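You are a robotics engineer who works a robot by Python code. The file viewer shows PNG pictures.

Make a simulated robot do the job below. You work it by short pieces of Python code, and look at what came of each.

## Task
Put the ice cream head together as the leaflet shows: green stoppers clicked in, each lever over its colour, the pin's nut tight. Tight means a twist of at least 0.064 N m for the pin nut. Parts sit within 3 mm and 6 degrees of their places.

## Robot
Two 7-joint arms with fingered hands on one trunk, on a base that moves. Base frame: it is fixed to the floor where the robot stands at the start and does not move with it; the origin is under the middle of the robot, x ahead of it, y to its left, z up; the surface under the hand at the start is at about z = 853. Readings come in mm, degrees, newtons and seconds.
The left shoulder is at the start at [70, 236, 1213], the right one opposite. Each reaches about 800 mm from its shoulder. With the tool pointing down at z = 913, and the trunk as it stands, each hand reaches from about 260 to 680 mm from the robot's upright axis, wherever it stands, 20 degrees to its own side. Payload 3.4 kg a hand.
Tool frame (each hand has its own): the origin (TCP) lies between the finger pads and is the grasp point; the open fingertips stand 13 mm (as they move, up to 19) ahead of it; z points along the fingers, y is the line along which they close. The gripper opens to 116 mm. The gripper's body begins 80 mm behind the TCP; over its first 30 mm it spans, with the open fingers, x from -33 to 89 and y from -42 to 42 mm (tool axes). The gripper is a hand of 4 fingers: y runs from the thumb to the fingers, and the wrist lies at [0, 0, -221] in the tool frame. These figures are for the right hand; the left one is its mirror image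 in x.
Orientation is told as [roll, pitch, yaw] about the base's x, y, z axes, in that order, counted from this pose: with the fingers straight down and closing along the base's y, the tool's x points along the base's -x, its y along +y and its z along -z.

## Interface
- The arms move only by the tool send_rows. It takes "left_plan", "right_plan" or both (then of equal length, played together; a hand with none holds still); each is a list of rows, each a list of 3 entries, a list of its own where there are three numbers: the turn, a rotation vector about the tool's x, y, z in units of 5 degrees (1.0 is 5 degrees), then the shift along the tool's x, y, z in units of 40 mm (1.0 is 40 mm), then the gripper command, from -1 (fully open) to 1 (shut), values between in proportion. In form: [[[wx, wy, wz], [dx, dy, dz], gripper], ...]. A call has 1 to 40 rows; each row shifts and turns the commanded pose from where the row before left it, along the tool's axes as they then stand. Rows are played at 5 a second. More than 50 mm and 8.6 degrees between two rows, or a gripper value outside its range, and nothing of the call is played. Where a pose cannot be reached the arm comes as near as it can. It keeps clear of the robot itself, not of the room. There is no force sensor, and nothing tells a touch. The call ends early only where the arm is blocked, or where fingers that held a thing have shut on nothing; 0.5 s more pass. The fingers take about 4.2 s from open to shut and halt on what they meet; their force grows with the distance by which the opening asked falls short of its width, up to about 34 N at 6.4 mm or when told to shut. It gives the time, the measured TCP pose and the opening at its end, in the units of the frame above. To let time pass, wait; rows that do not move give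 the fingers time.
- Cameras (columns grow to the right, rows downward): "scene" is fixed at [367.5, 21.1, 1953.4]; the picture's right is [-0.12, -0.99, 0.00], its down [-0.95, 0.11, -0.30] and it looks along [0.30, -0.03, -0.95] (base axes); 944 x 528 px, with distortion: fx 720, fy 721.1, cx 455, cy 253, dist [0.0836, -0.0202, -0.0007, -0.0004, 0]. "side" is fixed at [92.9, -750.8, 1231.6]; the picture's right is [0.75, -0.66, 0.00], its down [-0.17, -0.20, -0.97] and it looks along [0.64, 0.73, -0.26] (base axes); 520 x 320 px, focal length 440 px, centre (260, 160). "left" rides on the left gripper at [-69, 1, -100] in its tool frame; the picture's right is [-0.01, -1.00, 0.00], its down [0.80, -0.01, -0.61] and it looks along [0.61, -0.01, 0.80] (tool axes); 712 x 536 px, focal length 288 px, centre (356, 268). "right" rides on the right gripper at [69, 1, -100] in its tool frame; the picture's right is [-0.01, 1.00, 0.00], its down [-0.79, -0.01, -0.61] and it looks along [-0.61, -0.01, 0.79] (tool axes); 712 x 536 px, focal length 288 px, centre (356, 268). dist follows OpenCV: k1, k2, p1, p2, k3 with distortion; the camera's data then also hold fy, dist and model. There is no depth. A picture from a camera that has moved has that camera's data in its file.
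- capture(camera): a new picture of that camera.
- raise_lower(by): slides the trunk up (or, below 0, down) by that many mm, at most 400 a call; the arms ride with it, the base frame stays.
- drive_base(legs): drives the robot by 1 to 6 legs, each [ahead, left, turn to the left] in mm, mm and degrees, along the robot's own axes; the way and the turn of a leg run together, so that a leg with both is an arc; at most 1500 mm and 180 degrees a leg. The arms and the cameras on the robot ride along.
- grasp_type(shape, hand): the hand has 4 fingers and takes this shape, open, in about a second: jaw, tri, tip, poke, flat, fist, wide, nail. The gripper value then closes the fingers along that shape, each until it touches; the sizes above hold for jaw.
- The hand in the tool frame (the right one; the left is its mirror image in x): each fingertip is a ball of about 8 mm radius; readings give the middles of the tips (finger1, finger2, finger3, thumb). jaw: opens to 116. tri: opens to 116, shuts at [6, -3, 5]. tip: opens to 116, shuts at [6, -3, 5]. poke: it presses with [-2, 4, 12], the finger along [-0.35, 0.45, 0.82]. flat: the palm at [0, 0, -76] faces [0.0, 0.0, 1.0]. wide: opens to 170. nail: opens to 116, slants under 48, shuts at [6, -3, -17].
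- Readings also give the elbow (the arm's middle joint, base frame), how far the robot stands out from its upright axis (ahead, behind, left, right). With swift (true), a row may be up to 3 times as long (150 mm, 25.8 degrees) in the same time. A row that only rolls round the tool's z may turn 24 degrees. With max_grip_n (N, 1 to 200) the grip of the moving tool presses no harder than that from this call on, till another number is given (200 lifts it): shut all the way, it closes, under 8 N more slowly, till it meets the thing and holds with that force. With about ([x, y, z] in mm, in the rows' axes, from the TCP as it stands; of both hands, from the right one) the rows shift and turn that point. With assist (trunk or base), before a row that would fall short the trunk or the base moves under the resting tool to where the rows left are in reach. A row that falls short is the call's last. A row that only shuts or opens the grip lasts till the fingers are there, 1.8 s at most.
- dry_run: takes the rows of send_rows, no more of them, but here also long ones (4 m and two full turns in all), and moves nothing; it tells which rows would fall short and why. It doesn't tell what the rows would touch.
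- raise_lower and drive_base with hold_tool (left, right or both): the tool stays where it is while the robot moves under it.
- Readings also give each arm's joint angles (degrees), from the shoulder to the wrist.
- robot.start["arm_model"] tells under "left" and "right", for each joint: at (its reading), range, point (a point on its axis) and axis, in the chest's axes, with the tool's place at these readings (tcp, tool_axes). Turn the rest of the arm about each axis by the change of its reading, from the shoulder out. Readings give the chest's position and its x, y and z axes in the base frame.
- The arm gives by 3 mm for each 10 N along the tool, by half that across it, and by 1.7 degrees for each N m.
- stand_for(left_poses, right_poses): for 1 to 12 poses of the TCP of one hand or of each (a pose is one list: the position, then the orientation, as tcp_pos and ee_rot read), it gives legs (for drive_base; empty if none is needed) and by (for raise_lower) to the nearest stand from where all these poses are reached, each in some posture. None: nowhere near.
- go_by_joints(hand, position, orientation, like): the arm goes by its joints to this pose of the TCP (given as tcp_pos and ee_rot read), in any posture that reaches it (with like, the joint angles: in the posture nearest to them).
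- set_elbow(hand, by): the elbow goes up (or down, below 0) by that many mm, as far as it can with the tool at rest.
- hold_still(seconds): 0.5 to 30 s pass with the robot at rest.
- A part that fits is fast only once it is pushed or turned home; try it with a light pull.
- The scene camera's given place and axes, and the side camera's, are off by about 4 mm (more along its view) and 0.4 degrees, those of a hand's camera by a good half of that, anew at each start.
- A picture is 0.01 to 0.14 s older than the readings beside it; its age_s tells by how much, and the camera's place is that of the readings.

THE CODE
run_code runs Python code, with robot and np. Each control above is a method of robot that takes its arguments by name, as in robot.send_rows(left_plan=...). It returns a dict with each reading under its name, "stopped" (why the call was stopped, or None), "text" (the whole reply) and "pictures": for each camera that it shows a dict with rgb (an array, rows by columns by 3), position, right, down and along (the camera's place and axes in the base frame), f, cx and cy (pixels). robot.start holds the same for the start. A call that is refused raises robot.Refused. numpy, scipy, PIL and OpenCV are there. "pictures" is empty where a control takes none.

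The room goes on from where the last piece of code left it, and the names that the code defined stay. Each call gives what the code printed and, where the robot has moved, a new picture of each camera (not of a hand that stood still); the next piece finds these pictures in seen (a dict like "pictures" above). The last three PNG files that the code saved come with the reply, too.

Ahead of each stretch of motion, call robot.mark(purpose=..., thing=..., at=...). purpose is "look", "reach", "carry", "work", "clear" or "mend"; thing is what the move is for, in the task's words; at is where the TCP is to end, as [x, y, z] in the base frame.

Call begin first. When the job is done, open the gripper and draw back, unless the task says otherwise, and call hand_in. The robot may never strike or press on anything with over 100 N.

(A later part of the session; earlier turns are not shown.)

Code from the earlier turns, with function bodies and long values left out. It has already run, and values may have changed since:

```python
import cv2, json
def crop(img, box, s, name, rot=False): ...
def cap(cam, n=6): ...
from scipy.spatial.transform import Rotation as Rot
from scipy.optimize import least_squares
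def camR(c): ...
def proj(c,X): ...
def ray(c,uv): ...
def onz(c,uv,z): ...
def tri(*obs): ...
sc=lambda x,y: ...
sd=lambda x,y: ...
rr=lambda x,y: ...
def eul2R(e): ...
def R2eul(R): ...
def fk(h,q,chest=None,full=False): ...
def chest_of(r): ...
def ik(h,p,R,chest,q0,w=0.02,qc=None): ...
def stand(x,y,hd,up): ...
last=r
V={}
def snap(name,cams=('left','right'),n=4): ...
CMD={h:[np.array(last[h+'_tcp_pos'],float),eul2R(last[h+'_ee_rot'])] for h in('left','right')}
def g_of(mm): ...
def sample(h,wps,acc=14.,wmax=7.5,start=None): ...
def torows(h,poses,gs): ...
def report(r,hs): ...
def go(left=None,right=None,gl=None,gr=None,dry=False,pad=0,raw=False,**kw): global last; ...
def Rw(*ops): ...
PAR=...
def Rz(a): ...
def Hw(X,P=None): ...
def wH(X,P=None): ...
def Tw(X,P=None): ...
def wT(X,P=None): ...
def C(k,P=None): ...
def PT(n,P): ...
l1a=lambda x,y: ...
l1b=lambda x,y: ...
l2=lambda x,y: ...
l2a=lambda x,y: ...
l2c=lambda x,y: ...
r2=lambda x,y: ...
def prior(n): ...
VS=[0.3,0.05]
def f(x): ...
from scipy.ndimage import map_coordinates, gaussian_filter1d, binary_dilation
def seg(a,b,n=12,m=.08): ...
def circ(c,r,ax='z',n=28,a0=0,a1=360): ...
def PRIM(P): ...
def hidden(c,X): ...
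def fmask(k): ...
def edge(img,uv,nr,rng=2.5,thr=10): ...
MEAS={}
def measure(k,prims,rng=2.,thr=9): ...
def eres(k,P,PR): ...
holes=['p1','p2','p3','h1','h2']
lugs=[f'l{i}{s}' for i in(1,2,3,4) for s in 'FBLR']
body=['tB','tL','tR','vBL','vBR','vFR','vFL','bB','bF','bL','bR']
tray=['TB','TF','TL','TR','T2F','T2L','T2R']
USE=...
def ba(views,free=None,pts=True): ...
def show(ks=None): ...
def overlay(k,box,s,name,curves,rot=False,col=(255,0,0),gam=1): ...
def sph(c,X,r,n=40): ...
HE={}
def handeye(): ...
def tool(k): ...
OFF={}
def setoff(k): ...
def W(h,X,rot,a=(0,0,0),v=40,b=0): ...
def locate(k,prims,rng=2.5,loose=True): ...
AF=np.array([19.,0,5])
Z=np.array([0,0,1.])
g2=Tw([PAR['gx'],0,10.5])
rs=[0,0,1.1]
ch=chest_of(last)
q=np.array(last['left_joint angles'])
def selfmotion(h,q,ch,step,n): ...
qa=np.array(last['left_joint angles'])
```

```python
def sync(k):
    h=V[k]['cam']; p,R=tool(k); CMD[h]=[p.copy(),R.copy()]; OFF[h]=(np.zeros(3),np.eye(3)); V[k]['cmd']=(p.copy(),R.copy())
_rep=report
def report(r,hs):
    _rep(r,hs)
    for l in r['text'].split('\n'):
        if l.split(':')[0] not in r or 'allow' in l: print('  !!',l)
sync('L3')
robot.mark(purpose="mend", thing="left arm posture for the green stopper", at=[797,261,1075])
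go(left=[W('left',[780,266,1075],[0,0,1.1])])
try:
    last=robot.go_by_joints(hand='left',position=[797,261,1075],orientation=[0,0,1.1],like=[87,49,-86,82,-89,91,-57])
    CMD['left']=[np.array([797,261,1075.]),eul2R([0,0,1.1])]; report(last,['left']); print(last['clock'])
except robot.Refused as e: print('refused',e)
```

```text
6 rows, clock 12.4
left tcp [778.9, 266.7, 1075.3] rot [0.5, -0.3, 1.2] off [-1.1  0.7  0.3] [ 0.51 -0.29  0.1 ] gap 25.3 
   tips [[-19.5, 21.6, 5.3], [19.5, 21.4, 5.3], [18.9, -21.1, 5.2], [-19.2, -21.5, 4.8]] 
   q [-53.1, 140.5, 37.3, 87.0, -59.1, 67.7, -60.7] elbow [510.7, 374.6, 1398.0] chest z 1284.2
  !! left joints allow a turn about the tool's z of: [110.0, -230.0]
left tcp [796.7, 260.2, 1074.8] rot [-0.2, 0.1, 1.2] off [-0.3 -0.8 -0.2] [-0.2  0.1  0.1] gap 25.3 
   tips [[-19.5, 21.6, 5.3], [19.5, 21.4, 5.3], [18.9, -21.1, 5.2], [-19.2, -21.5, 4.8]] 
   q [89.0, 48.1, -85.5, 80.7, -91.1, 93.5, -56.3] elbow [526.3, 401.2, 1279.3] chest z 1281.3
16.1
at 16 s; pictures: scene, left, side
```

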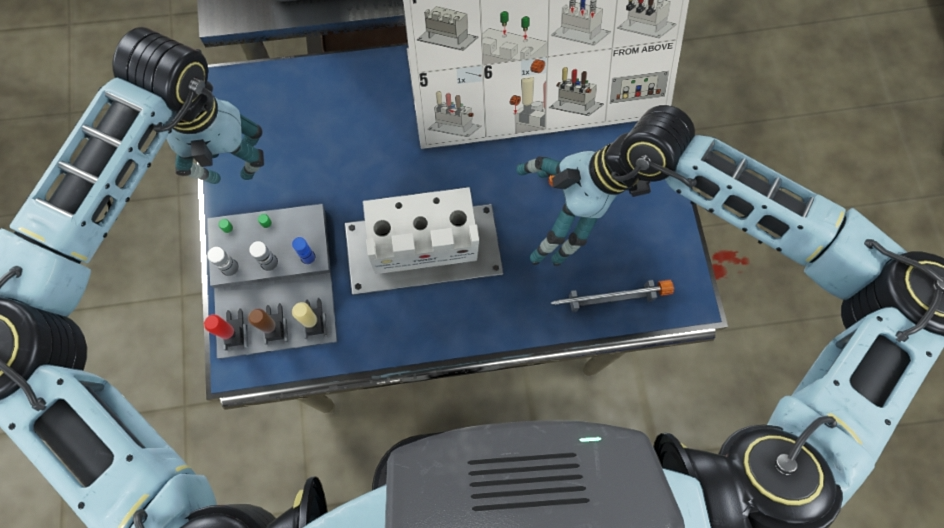

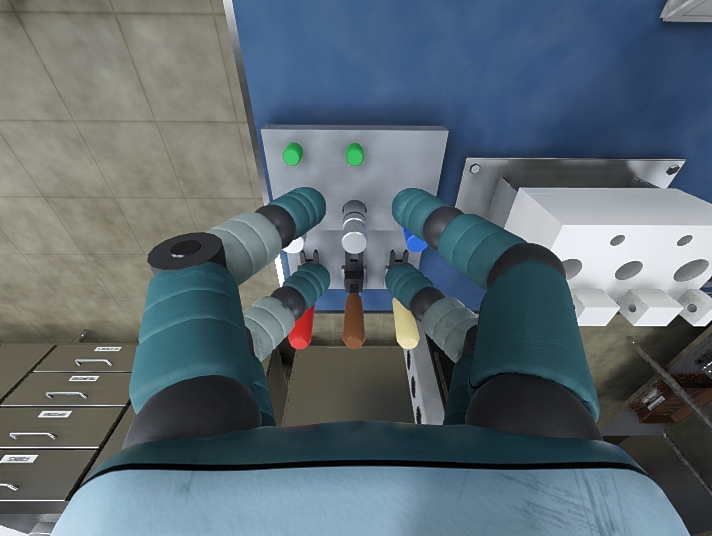

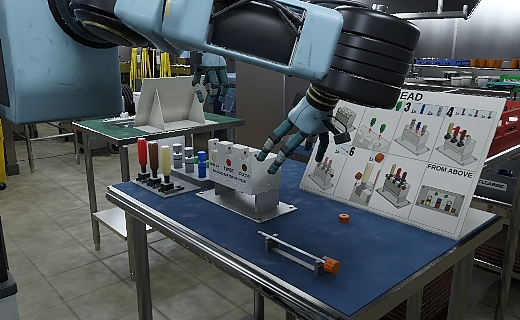

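```python
snap('4',('left',)); locate('L4',holes+body+lugs[4:]+['pin2','pin3','plL']+tray); 
VS[:]=[.4,.06]; ba(list(USE)); show(); handeye(); setoff('L4')
from scipy.spatial import ConvexHull
def rev(prof,o,ax,n=48):
    ax=np.array(ax,float)/np.linalg.norm(ax); a=np.cross(ax,[0,1,0] if abs(ax[1])<.8 else [0,0,1]);a/=np.linalg.norm(a);b=np.cross(ax,a);t=np.linspace(0,2*np.pi,n,endpoint=False)[:,None]
    return [np.array(o)+ax*z+r*(a*np.cos(t)+b*np.sin(t)) for r,z in prof]
def hulld(c,X,uv):
    E=ConvexHull(proj(c,np.concatenate(X))).equations; return (uv@E[:,:2].T+E[:,2]).max(1)
def contour(k,score,seed,thr,keep=None):
    img=V[k]['rgb']; m=(score(img)>thr).astype(np.uint8); n,lab=cv2.connectedComponents(m); l=lab[int(seed[1]),int(seed[0])]
    assert l>0,(k,seed)
    m=(lab==l).astype(np.uint8); cs=max(cv2.findContours(m,cv2.RETR_EXTERNAL,cv2.CHAIN_APPROX_NONE)[0],key=len)[:,0]+.5
    sm=gaussian_filter1d(cs,1.5,axis=0,mode='wrap'); tg=np.roll(sm,-1,0)-np.roll(sm,1,0); tg/=np.linalg.norm(tg,axis=1)[:,None]+1e-9; nr=np.stack([tg[:,1],-tg[:,0]],1)
    d,ok=edge(img,sm,nr,2.,6); uv=(sm+nr*d[:,None])[ok]
    return uv if keep is None else uv[keep(uv)]
green=lambda a:a[...,1]-np.maximum(a[...,0],a[...,2])
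cs={(k,j):contour(k,green,proj(C(k),Tw([64,60*j,12])),25) for k in('L2','L3','L4','S0','R1') for j in(0,1) if (k,j) not in[('L3',1),('R1',1)]}
def f(x):
    prof=[(x[4],0),(x[4],x[5]-x[6]),(x[4]-x[6],x[5])]
    return np.r_[np.concatenate([hulld(C(k),rev(prof,Tw([x[2*j],x[2*j+1],0]),Z),uv) for (k,j),uv in cs.items()]),(x[6]-1)*2]
s=least_squares(f,[64,0,64,60,8,17,1],loss='soft_l1',f_scale=.3); print(s.x,np.median(np.abs(s.fun))); GS=s.x
g2=Tw([GS[0],GS[1],10.5]); h2=Hw([31,-27.5,0])
go(left=[W('left',g2,rs,AF),W('left',g2+Z*150,rs,AF,40,40),W('left',h2+Z*50,rs,AF,40,20),W('left',h2+Z*5,rs,AF)],dry=True)
```

```text
L4 293 edge pts, px 0.29 [ 0.03 -0.71 -0.31 -0.02  0.03 -0.08]
{'hx': 717.38, 'hy': 20.37, 'hz': 978.83, 'psi': 1.13, 'xf': -45.02, 'xb': 45.07, 'w': 78.1, 'p': 55.0, 'r1': 12.35, 'r2': 10.39, 'sx': 31.0, 'r3': 4.93, 'xl': -20.98, 'hl': 23.88, 'sw': 12.42, 'px': -32.78, 'pz': 13.41, 'r4': 3.63, 'zb': -75.22, 'pf': -59.83, 'pb': 59.94, 'pw': 119.56, 'pt': -119.9, 'tx': 717.58, 'ty': 260.27, 'tz': 877.55, 'tpsi': 1.15, 'tw': 89.85, 'tb': 84.97, 'tf': -25.05, 'tff': -134.82, 'tz2': -19.03, 'tp': 60.0, 'gx': 64.05, 'gh': 16.2, 'gr': 6.5, 'ph': 66.12, 'pr': 10.5, 'pr2': 8.5, 'lx': -108.26, 'lh': 99.51, 'lr': 9.0}
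scene [ 3.69 -0.37 -2.18  0.08 -0.35 -0.14]
side [-1.73 -1.86 -2.05  0.19 -0.06  0.19]
left [-1.65  0.66 -0.65  0.09 -0.16 -0.08]
right [-2.26  1.09  3.84 -0.02  0.13 -0.14]
S0 321 0.16 [0 0 0 0 0 0]
D0 100 0.16 [0 0 0 0 0 0]
R0 94 0.29 [-0.11 -0.19  0.16 -0.02  0.05  0.04]
R1 187 0.34 [-0.07  0.34 -0.18  0.02 -0.03 -0.03]
R2 226 0.32 [ 0.09 -0.11  0.17 -0.   -0.01 -0.02]
L1 301 0.2 [-0.2   0.23  0.17  0.06 -0.02  0.03]
L2 295 0.19 [ 0.51 -0.   -0.25 -0.05 -0.04  0.01]
L3 49 0.1 [-0.69  0.19  0.38  0.02  0.04 -0.02]
L4 293 0.21 [ 0.3  -0.39 -0.32 -0.02  0.   -0.03]
L4 tool [ 796.85  260.77 1075.54] [-0.2   0.08  1.15] minus cmd [-0.15 -0.23  0.54] [-0.2   0.07  0.05]
[64.94 -0.29 64.8  59.97  8.35 18.82  1.  ] 0.21830424168729223
20 rows every row is in reach
left fingertips at the last pose, as now bent (base frame): [[787.0, 15.0, 983.0], [749.0, 15.0, 983.0], [750.0, -27.0, 983.0], [788.0, -27.0, 983.0]]
at 16 s; pictures: scene, side
```

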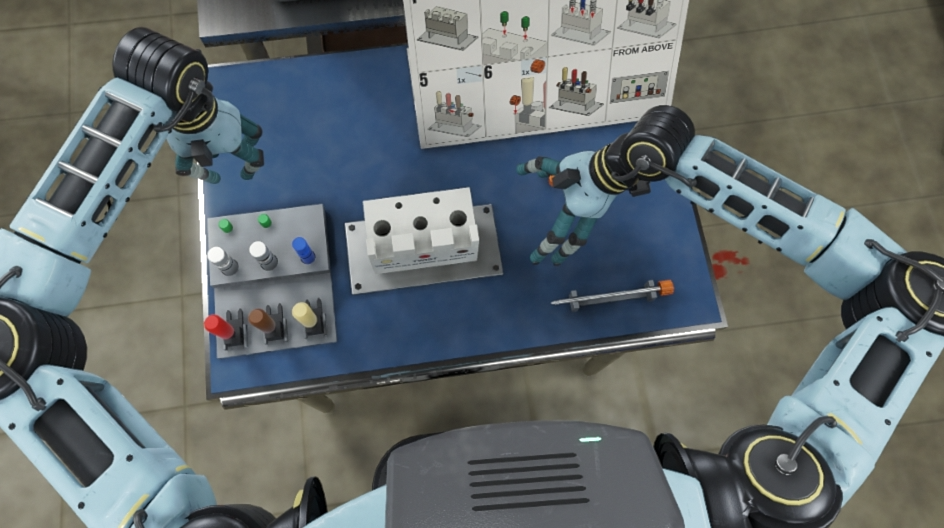

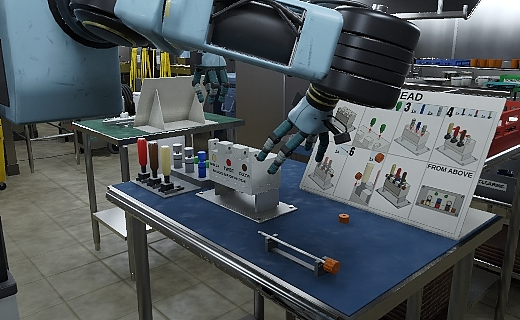

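```python
g2=Tw([65,-.2,11.5]); w=W('left',g2,rs,AF,12)
robot.mark(purpose="reach", thing="green stopper", at=w[0].tolist())
go(left=[W('left',g2+Z*25,rs,AF,40,10),w])
snap('5',('left',)); locate('L5',['TB','TL','TR','plL']); setoff('L5')
p,R=tool('L5'); print('pinch in tray',wT(p+R@AF))
SP=[(8.3,0),(8.3,17.5),(7.3,18.5)]
overlay('L5',(250,170,470,340),6,'a.png',rev(SP,Tw([65,-.2,0]),Z)+[sph(C('L5'),p+R@[a*19,b*21,5],8) for a in(1,-1) for b in(1,-1)])
```

```text
9 rows, clock 18.4
left tcp [802.7, 261.7, 893.1] rot [0.3, 0.1, 1.3] off [ 0.97 -0.26 -0.4 ] [0.1  0.18 0.25] gap 25.3 
   tips [[-19.5, 21.6, 5.3], [19.5, 21.4, 5.3], [18.9, -21.1, 5.2], [-19.2, -21.5, 4.8]] 
   q [71.5, 41.2, -90.8, 68.5, -98.8, 73.0, -60.0] elbow [530.0, 375.9, 1209.1] chest z 1281.3
  !! left joints allow a turn about the tool's z of: [110.0, -230.0]
L5 2 edge pts, px 0.67 [-0.    0.34  0.04  0.01 -0.    0.01]
L5 tool [803.62 260.7  893.1 ] [0.33 0.08 1.3 ] minus cmd [ 1.89 -1.26 -0.41] [0.13 0.16 0.25]
pinch in tray [67.02 -1.31 10.58]
at 18 s; pictures: scene, left, side, a.png
```

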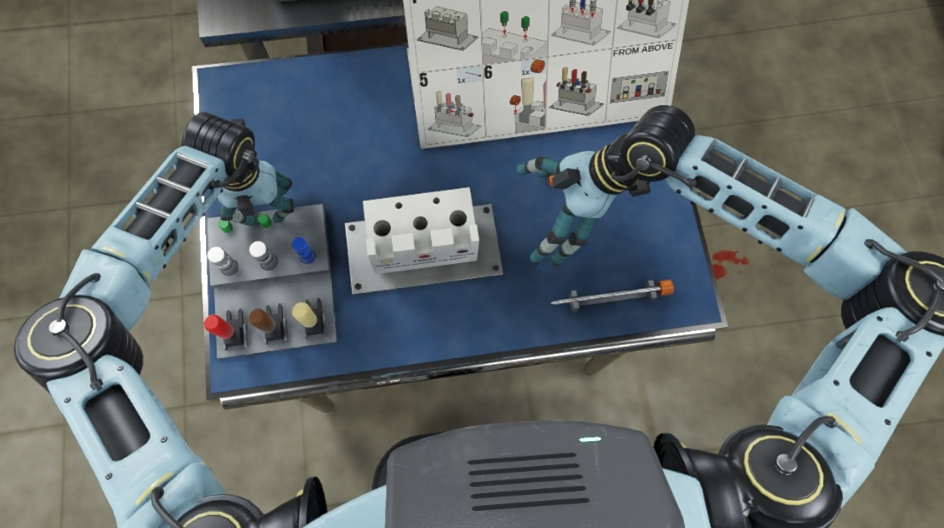

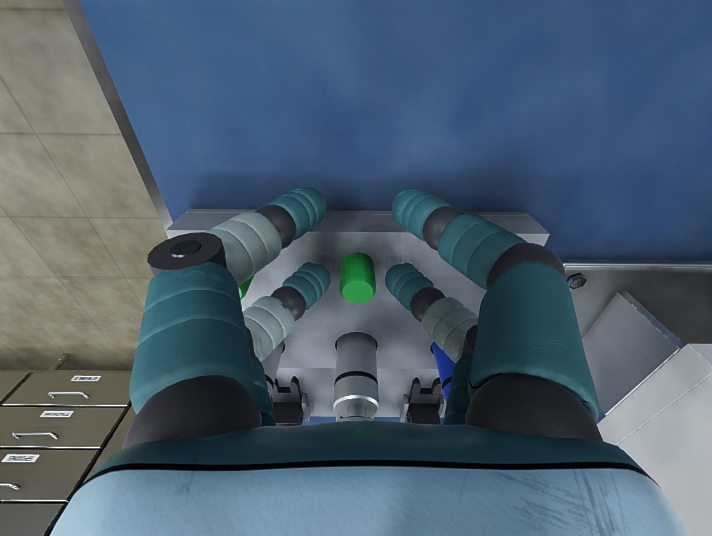

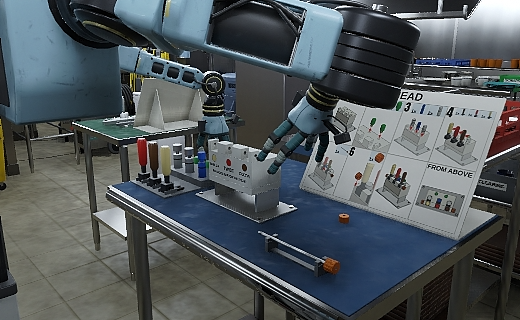

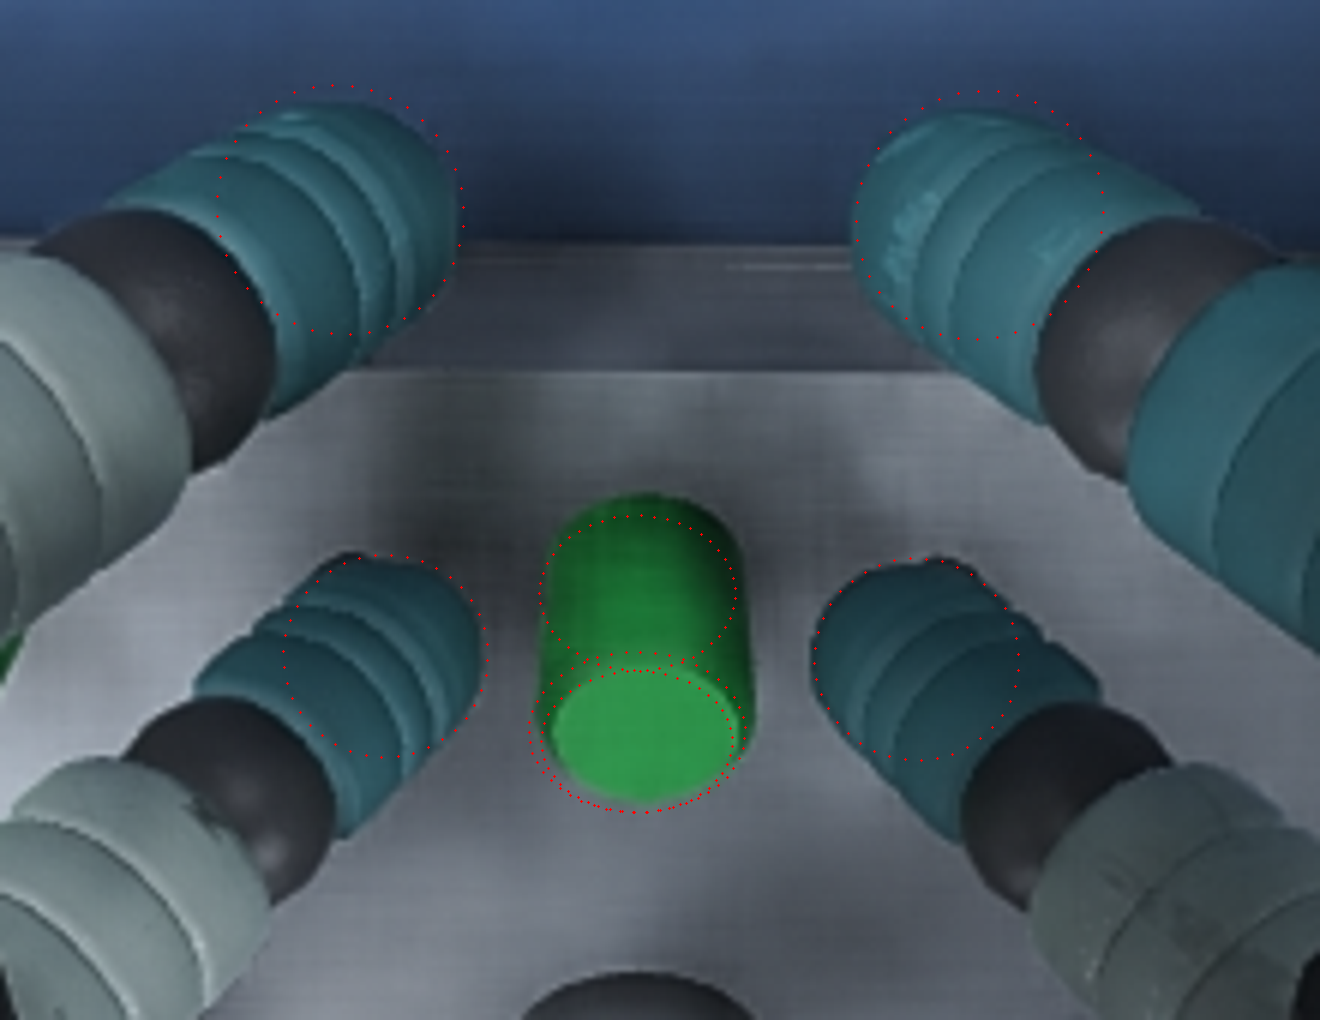

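```python
_PRIM=PRIM
PAR['tbot']=-24.
def PRIM(P):
    D=_PRIM(P); g=type('g',(),P)
    D['TBb']=Tw(seg([g.tb,-g.tw,g.tbot],[g.tb,g.tw,g.tbot],40,.02),P); D['TB2']=Tw(seg([g.tb,-g.tw,0],[g.tb,g.tw,0],50,.01),P)
    D['TvL']=Tw(seg([g.tb,g.tw,0],[g.tb,g.tw,g.tbot],8,.15),P); D['TvR']=Tw(seg([g.tb,-g.tw,0],[g.tb,-g.tw,g.tbot],8,.15),P)
    return D
def initview(k,wc=.6):
    c=V[k];h=c['cam']; p=c['cmd'][0]+OFF[h][0]; R=OFF[h][1]@c['cmd'][1]; M=camR(c)
    d=M@(wc*(p+R@HE[h][0]-c['position'])+(1-wc)/2*(c['tcp']+c['R']@HE[h][0]-c['position']))
    for i in range(3): PAR[f'{k}_{i}']=float(d[i]); PAR[f'{k}_{i+3}']=0.
def locate(k,prims,rng=3.,thr=5,wc=.6):
    USE[k]=prims; initview(k,wc)
    for it in range(3):
        measure(k,prims,[rng,2,1.5][it],thr); ba([k],[f'{k}_{i}' for i in range(6)],False)
    e=eres(k,PAR,PRIM(PAR)); print(k,len(e),'edge pts, px',round(1.48*np.median(np.abs(e)),2),np.array([PAR[f'{k}_{i}'] for i in range(6)]))
VS[:]=[.6,.09]
back=['TB2','TBb','TvL','TvR']
locate('L5',back+['vBL','bL','bB']); locate('L3',back+['TL','TR','vBL','bL','bB','p1','pinL','pin1','plL'])
ba(list(USE)); show(); 
for k in('L2','L4','L5'): setoff(k)
p,R=tool('L5'); print('pinch in tray',wT(p+R@AF))
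cs[('L5',0)]=contour('L5',green,(357,280),12)
def f(x):
    prof=[(x[4],x[7]),(x[4],x[5]-x[6]),(x[4]-x[6],x[5])]
    return np.r_[np.concatenate([hulld(C(k),rev(prof,Tw([x[2*j],x[2*j+1],0]),Z),uv)-x[8] for (k,j),uv in cs.items()]),(x[6]-1)*2,x[7]*100]
s=least_squares(f,[64,0,64,60,8,17,1,0,0],loss='soft_l1',f_scale=.3); print(s.x,np.median(np.abs(s.fun))); GS=s.x
overlay('L5',(150,170,712,400),2.7,'a.png',rev(SP,Tw([65,-.2,0]),Z)+[PRIM(PAR)[n] for n in USE['L5']])
```

```text
L5 47 edge pts, px 0.2 [-0.27  0.85  0.2   0.1   0.01 -0.14]
L3 190 edge pts, px 0.17 [-1.25  0.72 -0.53 -0.05  0.05  0.05]
{'hx': 717.26, 'hy': 20.3, 'hz': 978.62, 'psi': 1.13, 'xf': -45.02, 'xb': 45.12, 'w': 78.1, 'p': 55.0, 'r1': 12.37, 'r2': 10.39, 'sx': 31.02, 'r3': 4.93, 'xl': -20.98, 'hl': 23.86, 'sw': 12.44, 'px': -32.77, 'pz': 13.31, 'r4': 3.67, 'zb': -75.18, 'pf': -59.8, 'pb': 60.02, 'pw': 119.61, 'pt': -120.0, 'tx': 717.48, 'ty': 260.29, 'tz': 877.12, 'tpsi': 1.16, 'tw': 89.91, 'tb': 85.07, 'tf': -25.04, 'tff': -134.85, 'tz2': -18.98, 'tp': 60.0, 'gx': 64.14, 'gh': 16.33, 'gr': 6.5, 'ph': 66.19, 'pr': 10.5, 'pr2': 8.5, 'lx': -108.29, 'lh': 99.64, 'lr': 9.0, 'tbot': -23.5}
scene [ 3.8  -0.06 -2.25  0.07 -0.35 -0.14]
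side [-1.73 -1.71 -2.16  0.19 -0.05  0.21]
left [-1.81  0.95 -0.66  0.08 -0.15 -0.1 ]
right [-2.18  0.86  3.67 -0.    0.14 -0.13]
S0 321 0.15 [0 0 0 0 0 0]
D0 100 0.16 [0 0 0 0 0 0]
R0 94 0.28 [-0.1  -0.21  0.27 -0.02  0.06  0.05]
R1 187 0.35 [-0.23  0.43 -0.21  0.03 -0.03 -0.03]
R2 226 0.31 [ 0.13 -0.14  0.28 -0.01 -0.01 -0.03]
L1 301 0.18 [-0.1   0.08  0.39  0.06 -0.03  0.05]
L2 295 0.19 [ 0.78 -0.15 -0.13 -0.08 -0.03  0.03]
L3 190 0.11 [-1.18  0.29 -0.36 -0.04  0.02  0.06]
L4 293 0.19 [ 0.57 -0.72 -0.25 -0.03  0.01 -0.02]
L5 47 0.18 [-0.23  0.59  0.28  0.1   0.   -0.13]
L2 tool [ 774.4   269.57 1088.86] [-0.09  0.02  0.08] minus cmd [-1.6  -1.43 -1.14] [-0.09  0.02  0.08]
L4 tool [ 797.08  260.54 1075.28] [-0.19  0.07  1.15] minus cmd [ 0.08 -0.46  0.28] [-0.19  0.07  0.05]
L5 tool [803.11 260.9  893.16] [0.25 0.17 1.19] minus cmd [ 1.38 -1.06 -0.34] [0.05 0.25 0.14]
pinch in tray [66.61 -1.11 11.1 ]
[65.11 -0.26 64.84 60.03  8.45 18.4   1.   -0.   -0.01] 0.2580906192772159
at 18 s; pictures: a.png
```

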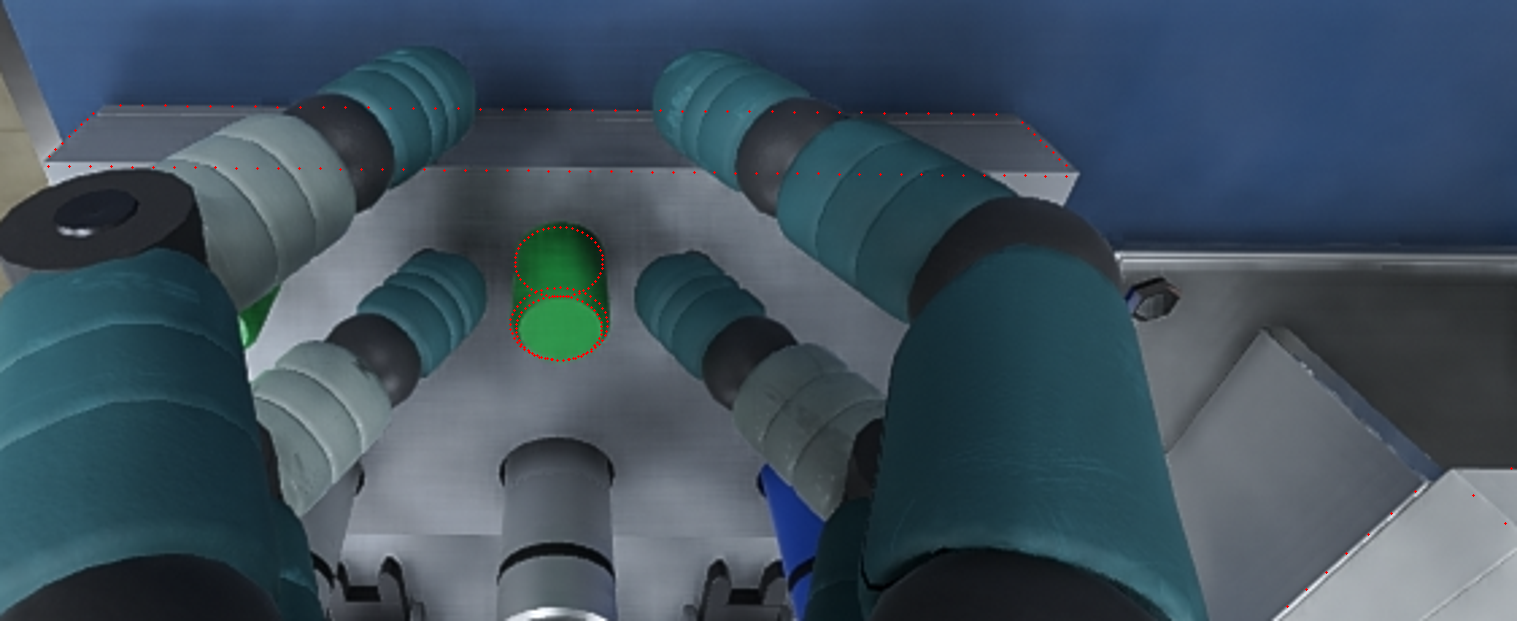

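```python
def f(x):
    prof=[(x[4],0),(x[7],x[5]-x[8]),(x[6],x[5])]
    o=[hulld(C(k),rev(prof,Tw([x[2*j],x[2*j+1],0])+(np.r_[x[9:11],0] if k=='L5' else 0),Z),uv) for (k,j),uv in cs.items() if k[0]=='L']
    return np.r_[np.concatenate(o),(x[8]-3)*1,(x[0]-65)*5,(x[2]-65)*5]
s=least_squares(f,[65,0,65,60,9,18,7,8.5,3,0,0],loss='soft_l1',f_scale=.3); print(s.x,np.median(np.abs(s.fun))); GS=s.x
SP=[(GS[4],0),(GS[7],GS[5]-GS[8]),(GS[6],GS[5])]
o=Tw([GS[0],GS[1],0])+np.r_[GS[9:11],0]; print('stopper base in tool',R.T@(o-p))
overlay('L5',(290,215,430,320),10,'a.png',rev(SP,o,Z)+[PRIM(PAR)['TB2']])
print([(n,len(i)) for n,i,_,_ in MEAS['L5']], eres('L5',PAR,PRIM(PAR)))
```

```text
[65.16  0.02 64.97 59.94  8.27 21.07  5.96  8.39  3.1   0.97 -0.54] 0.12152147003084224
stopper base in tool [19.45  0.52 16.1 ]
[('TB2', 5), ('TBb', 23), ('TvL', 8), ('TvR', 1), ('bL', 10)] [-0.63 -0.12 -1.01 -0.81 -1.21  0.2   0.2   0.11  0.11  0.01 -0.08 -0.18  0.52  0.05 -0.05 -0.05 -0.14 -0.14 -0.14  0.06 -0.11  0.2   0.2   0.3
  0.21  0.11  0.11  0.11  0.14  0.14 -0.16 -0.36 -0.06 -0.26  0.14  1.04  0.43  0.01 -0.09 -0.09  0.01  0.01 -0.09  0.01  0.01  0.01  0.01]
at 18 s; pictures: a.png
```

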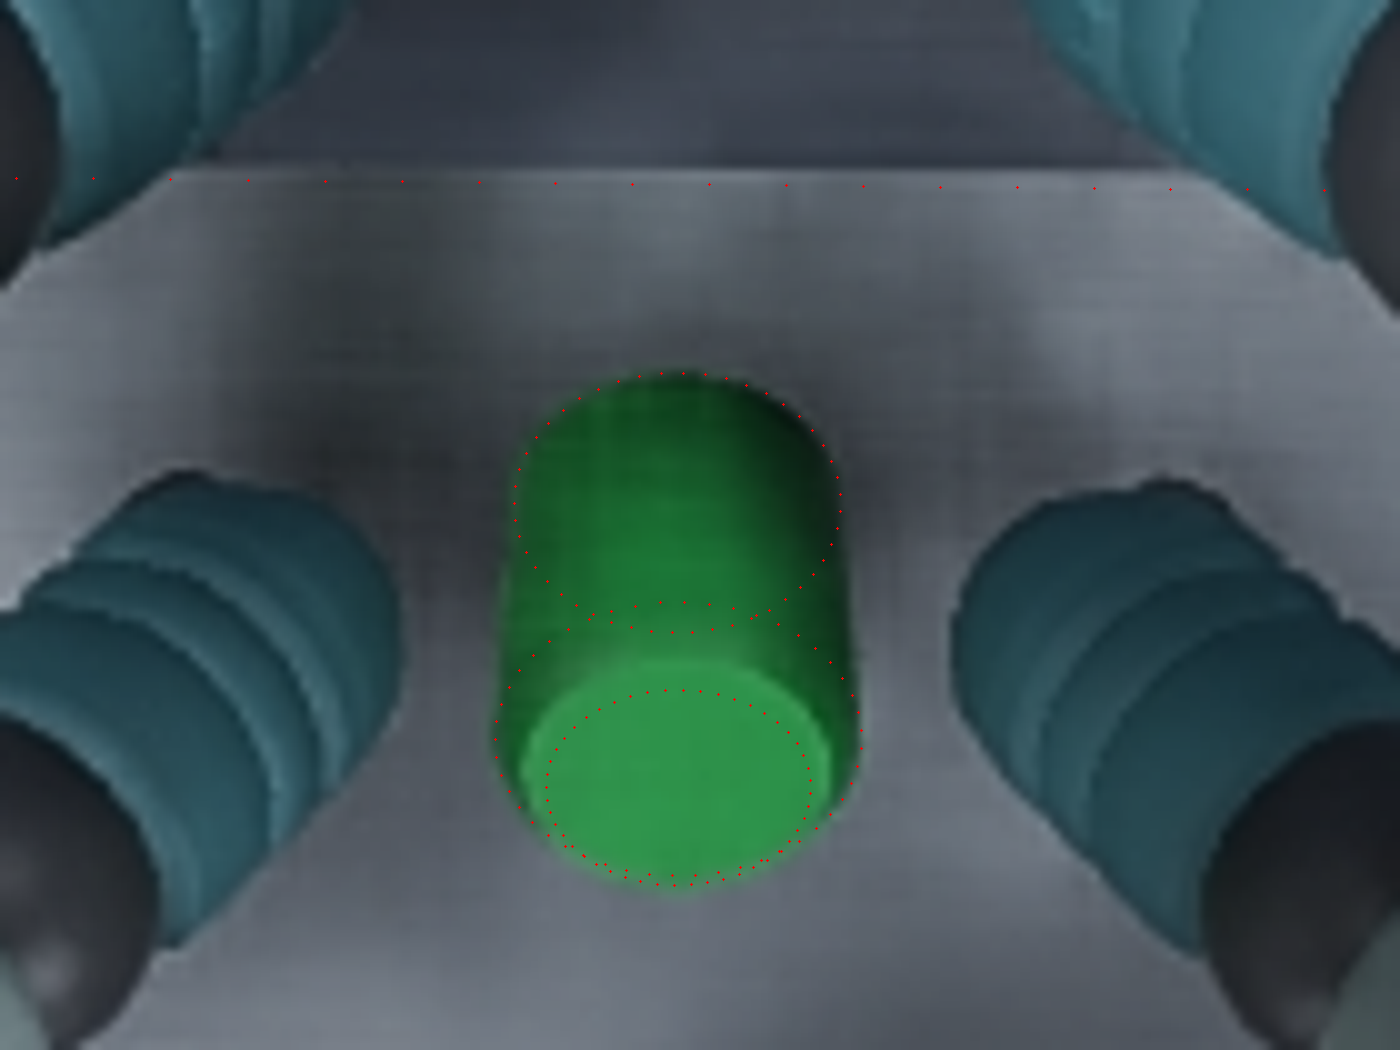

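```python
back=['TB2','TvL','TvR']
OFF['left']=(np.array([.4,-.5,-.3]),OFF['left'][1])
locate('L5',back+['bL','bB'],wc=1); locate('L3',back+['TL','TR','vBL','bL','bB','p1','pinL','pin1','plL'],wc=0); setoff('L5')
go(gl=8)
snap('6',('left',)); V['L6']['dup']=True
crop(V['L6']['rgb'],(270,180,450,330),8,'a.png')
```

```text
L5 51 edge pts, px 0.14 [-0.64  1.43  0.01  0.05  0.07 -0.04]
L3 150 edge pts, px 0.13 [-1.14  0.25 -0.37 -0.02  0.04  0.07]
L5 tool [802.67 261.45 893.83] [0.36 0.12 1.22] minus cmd [ 0.95 -0.52  0.33] [0.16 0.2  0.17]
1 rows, clock 24.1
left tcp [803.4, 262.0, 893.6] rot [0.3, 0.0, 1.3] off [1.67 0.04 0.1 ] [0.1  0.08 0.25] gap 17.8 
   tips [[-18.9, 5.8, -2.3], [19.0, 12.9, 4.2], [19.4, -12.5, 3.6], [-19.6, -10.6, 2.4]] 
   q [71.5, 41.3, -90.7, 68.6, -98.8, 73.0, -60.0] elbow [533.3, 375.5, 1207.6] chest z 1281.3
  !! left joints allow a turn about the tool's z of: [110.0, -230.0]
at 24 s; pictures: scene, left, side, a.png
```

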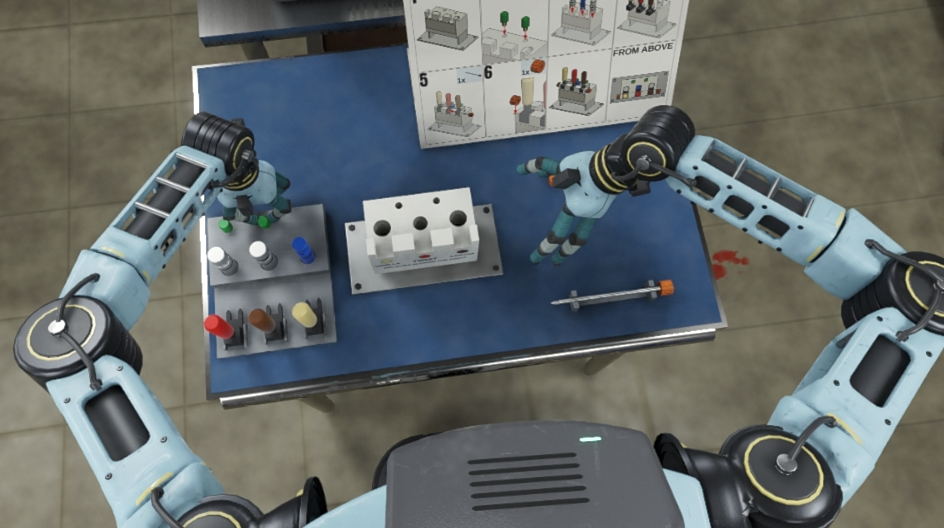

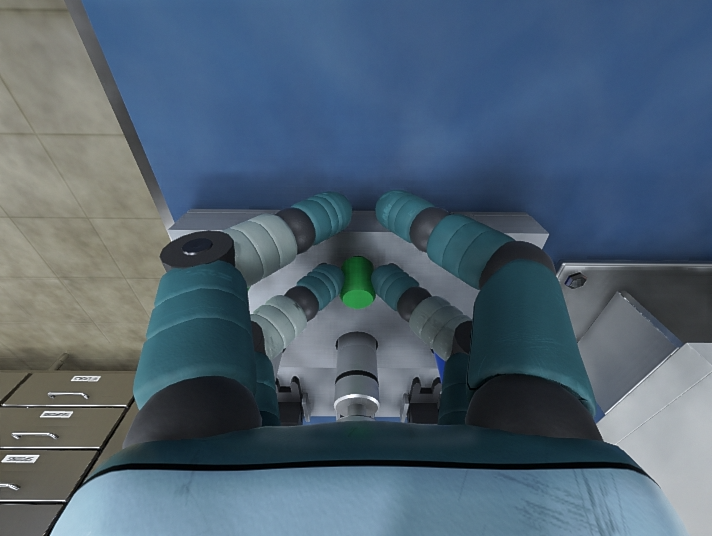

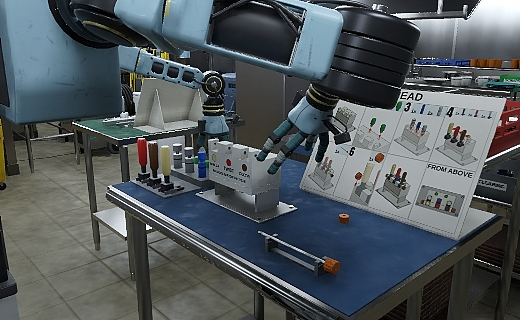

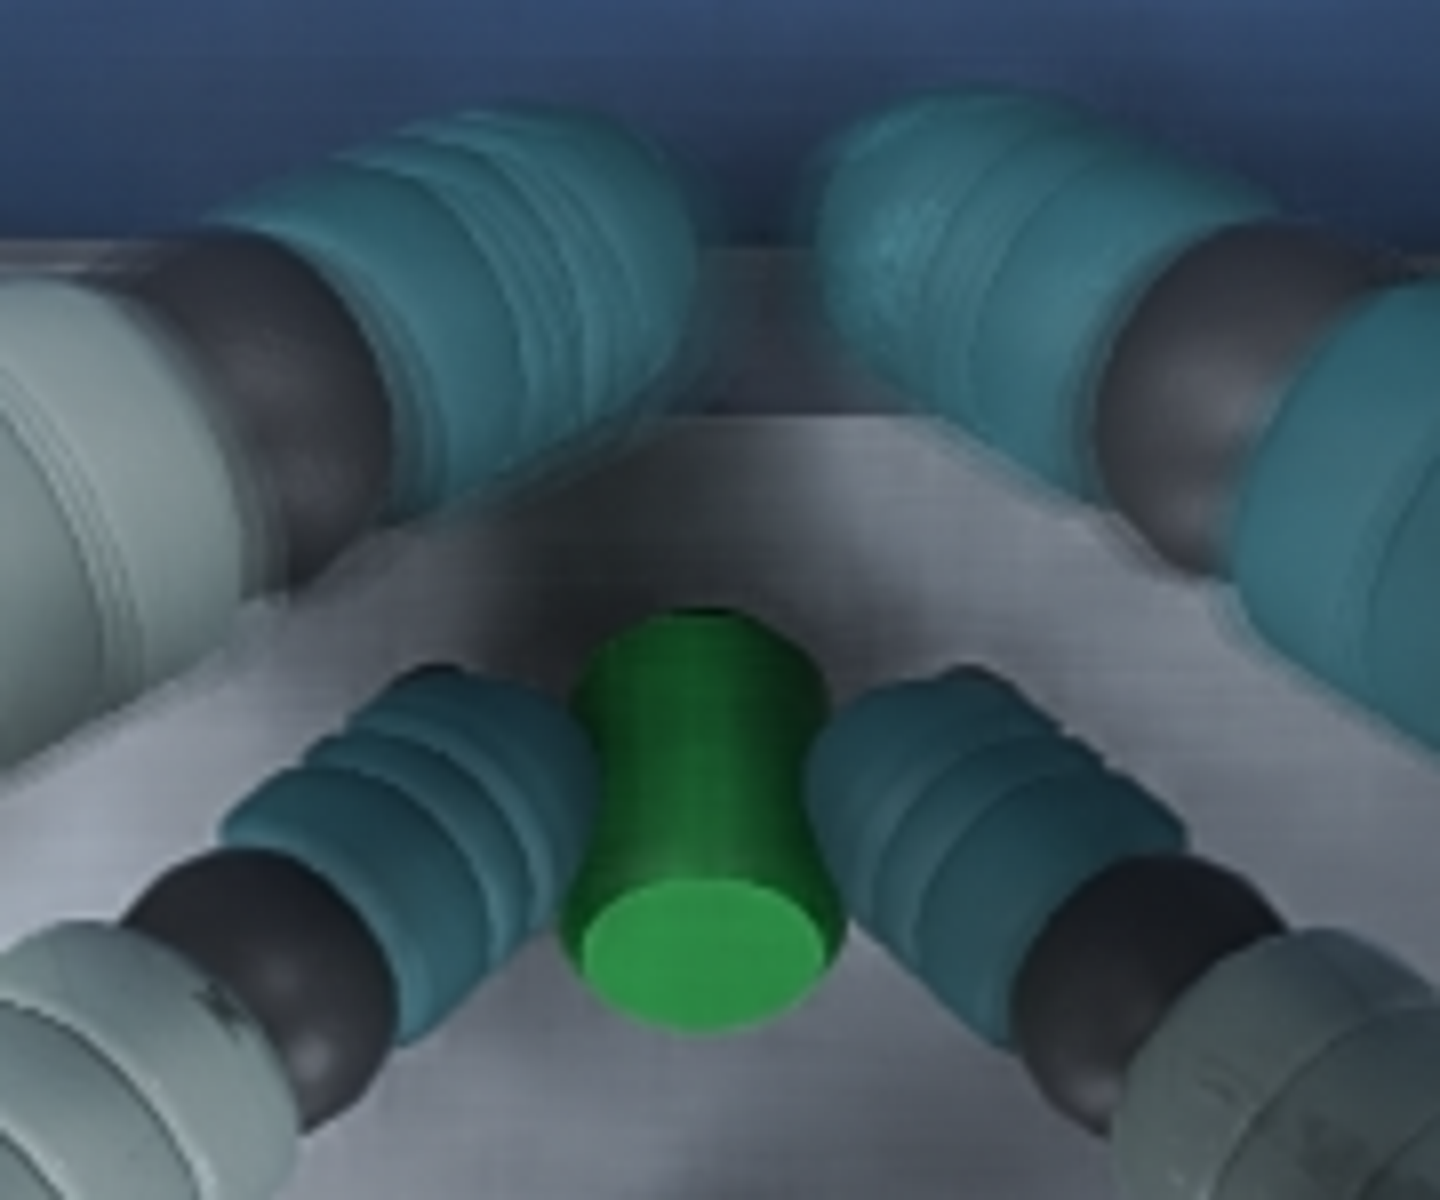

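```python
snap('6',('left',),2); V['L6']['dup']=True
crop(V['L6']['rgb'],(270,180,450,330),8,'a.png')
r=robot.capture(camera='left'); print({k:v for k,v in r.items() if k!='pictures'})
print(V['L6']['std'])
```

```text
{'stopped': None, 'text': 'taken', 'taken': ''}
5.045122002347812
at 26 s; pictures: a.png
```

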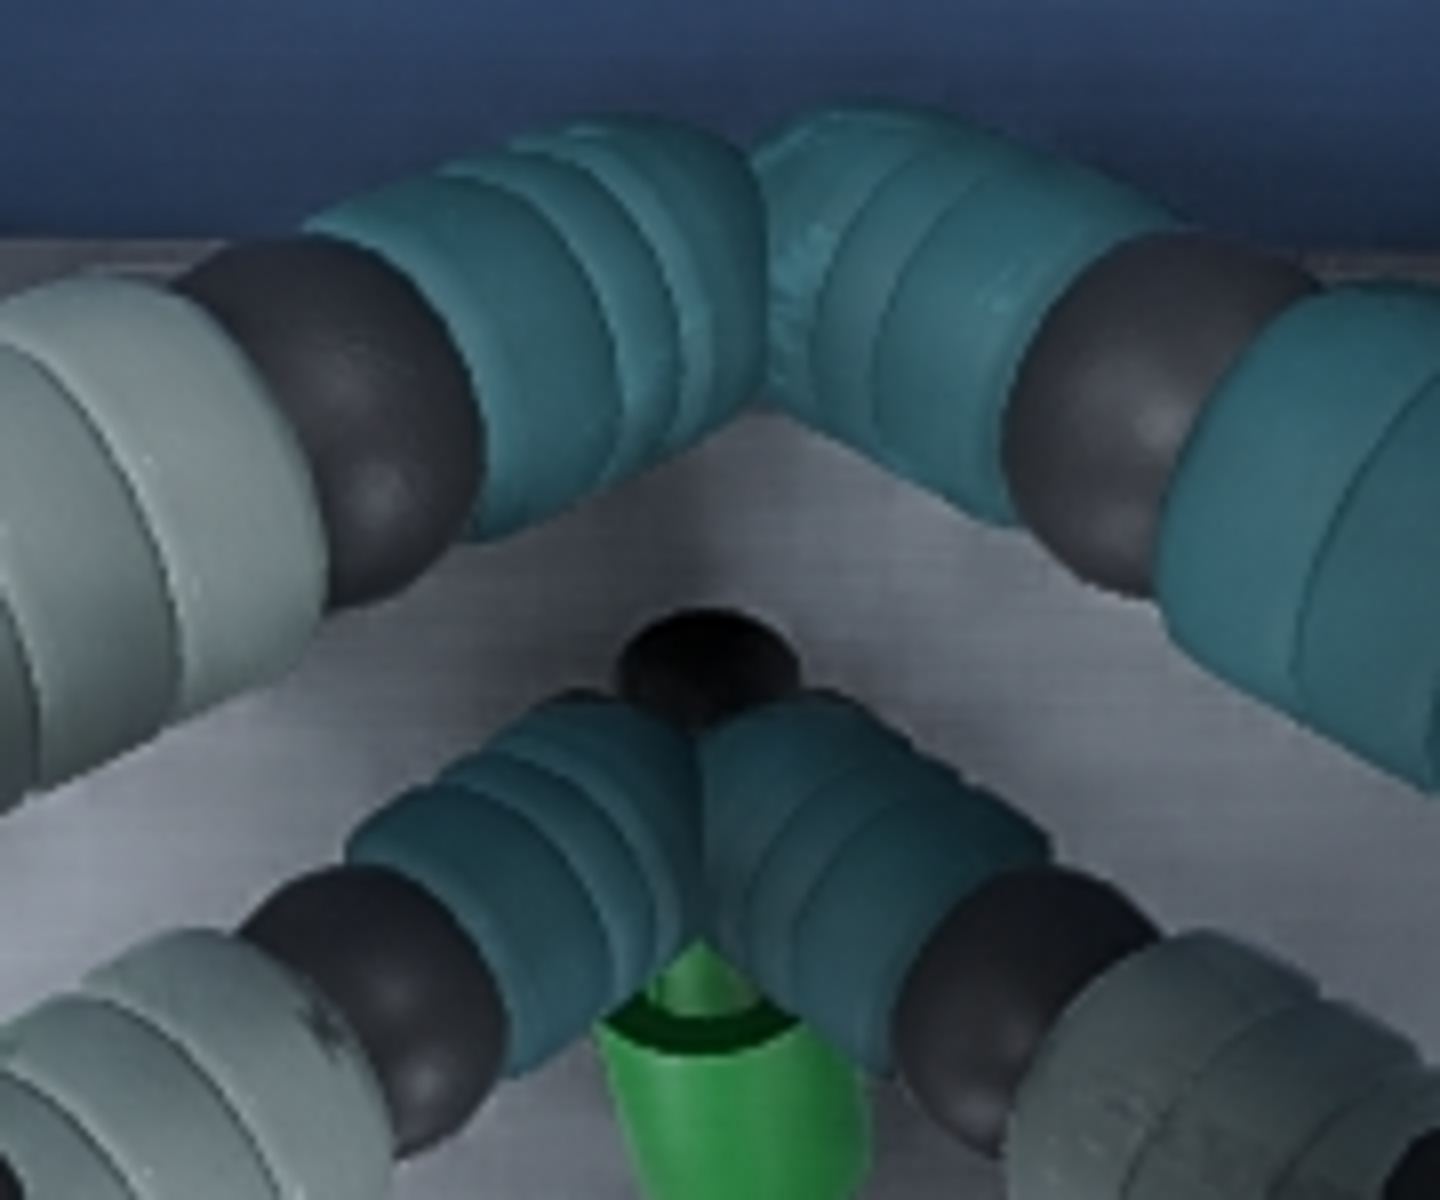

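```python
snap('7',('left','scene','side'),2); V['L7']['dup']=True
crop(V['L7']['rgb'],(240,170,480,430),5,'a.png'); crop(V['S7']['rgb'],(190,160,350,300),7,'b.png'); crop(V['D7']['rgb'],(150,120,230,200),10,'c.png')
print(V['L7']['std'])
```

```text
3.309058639387333
at 26 s; pictures: a.png, b.png, c.png
```

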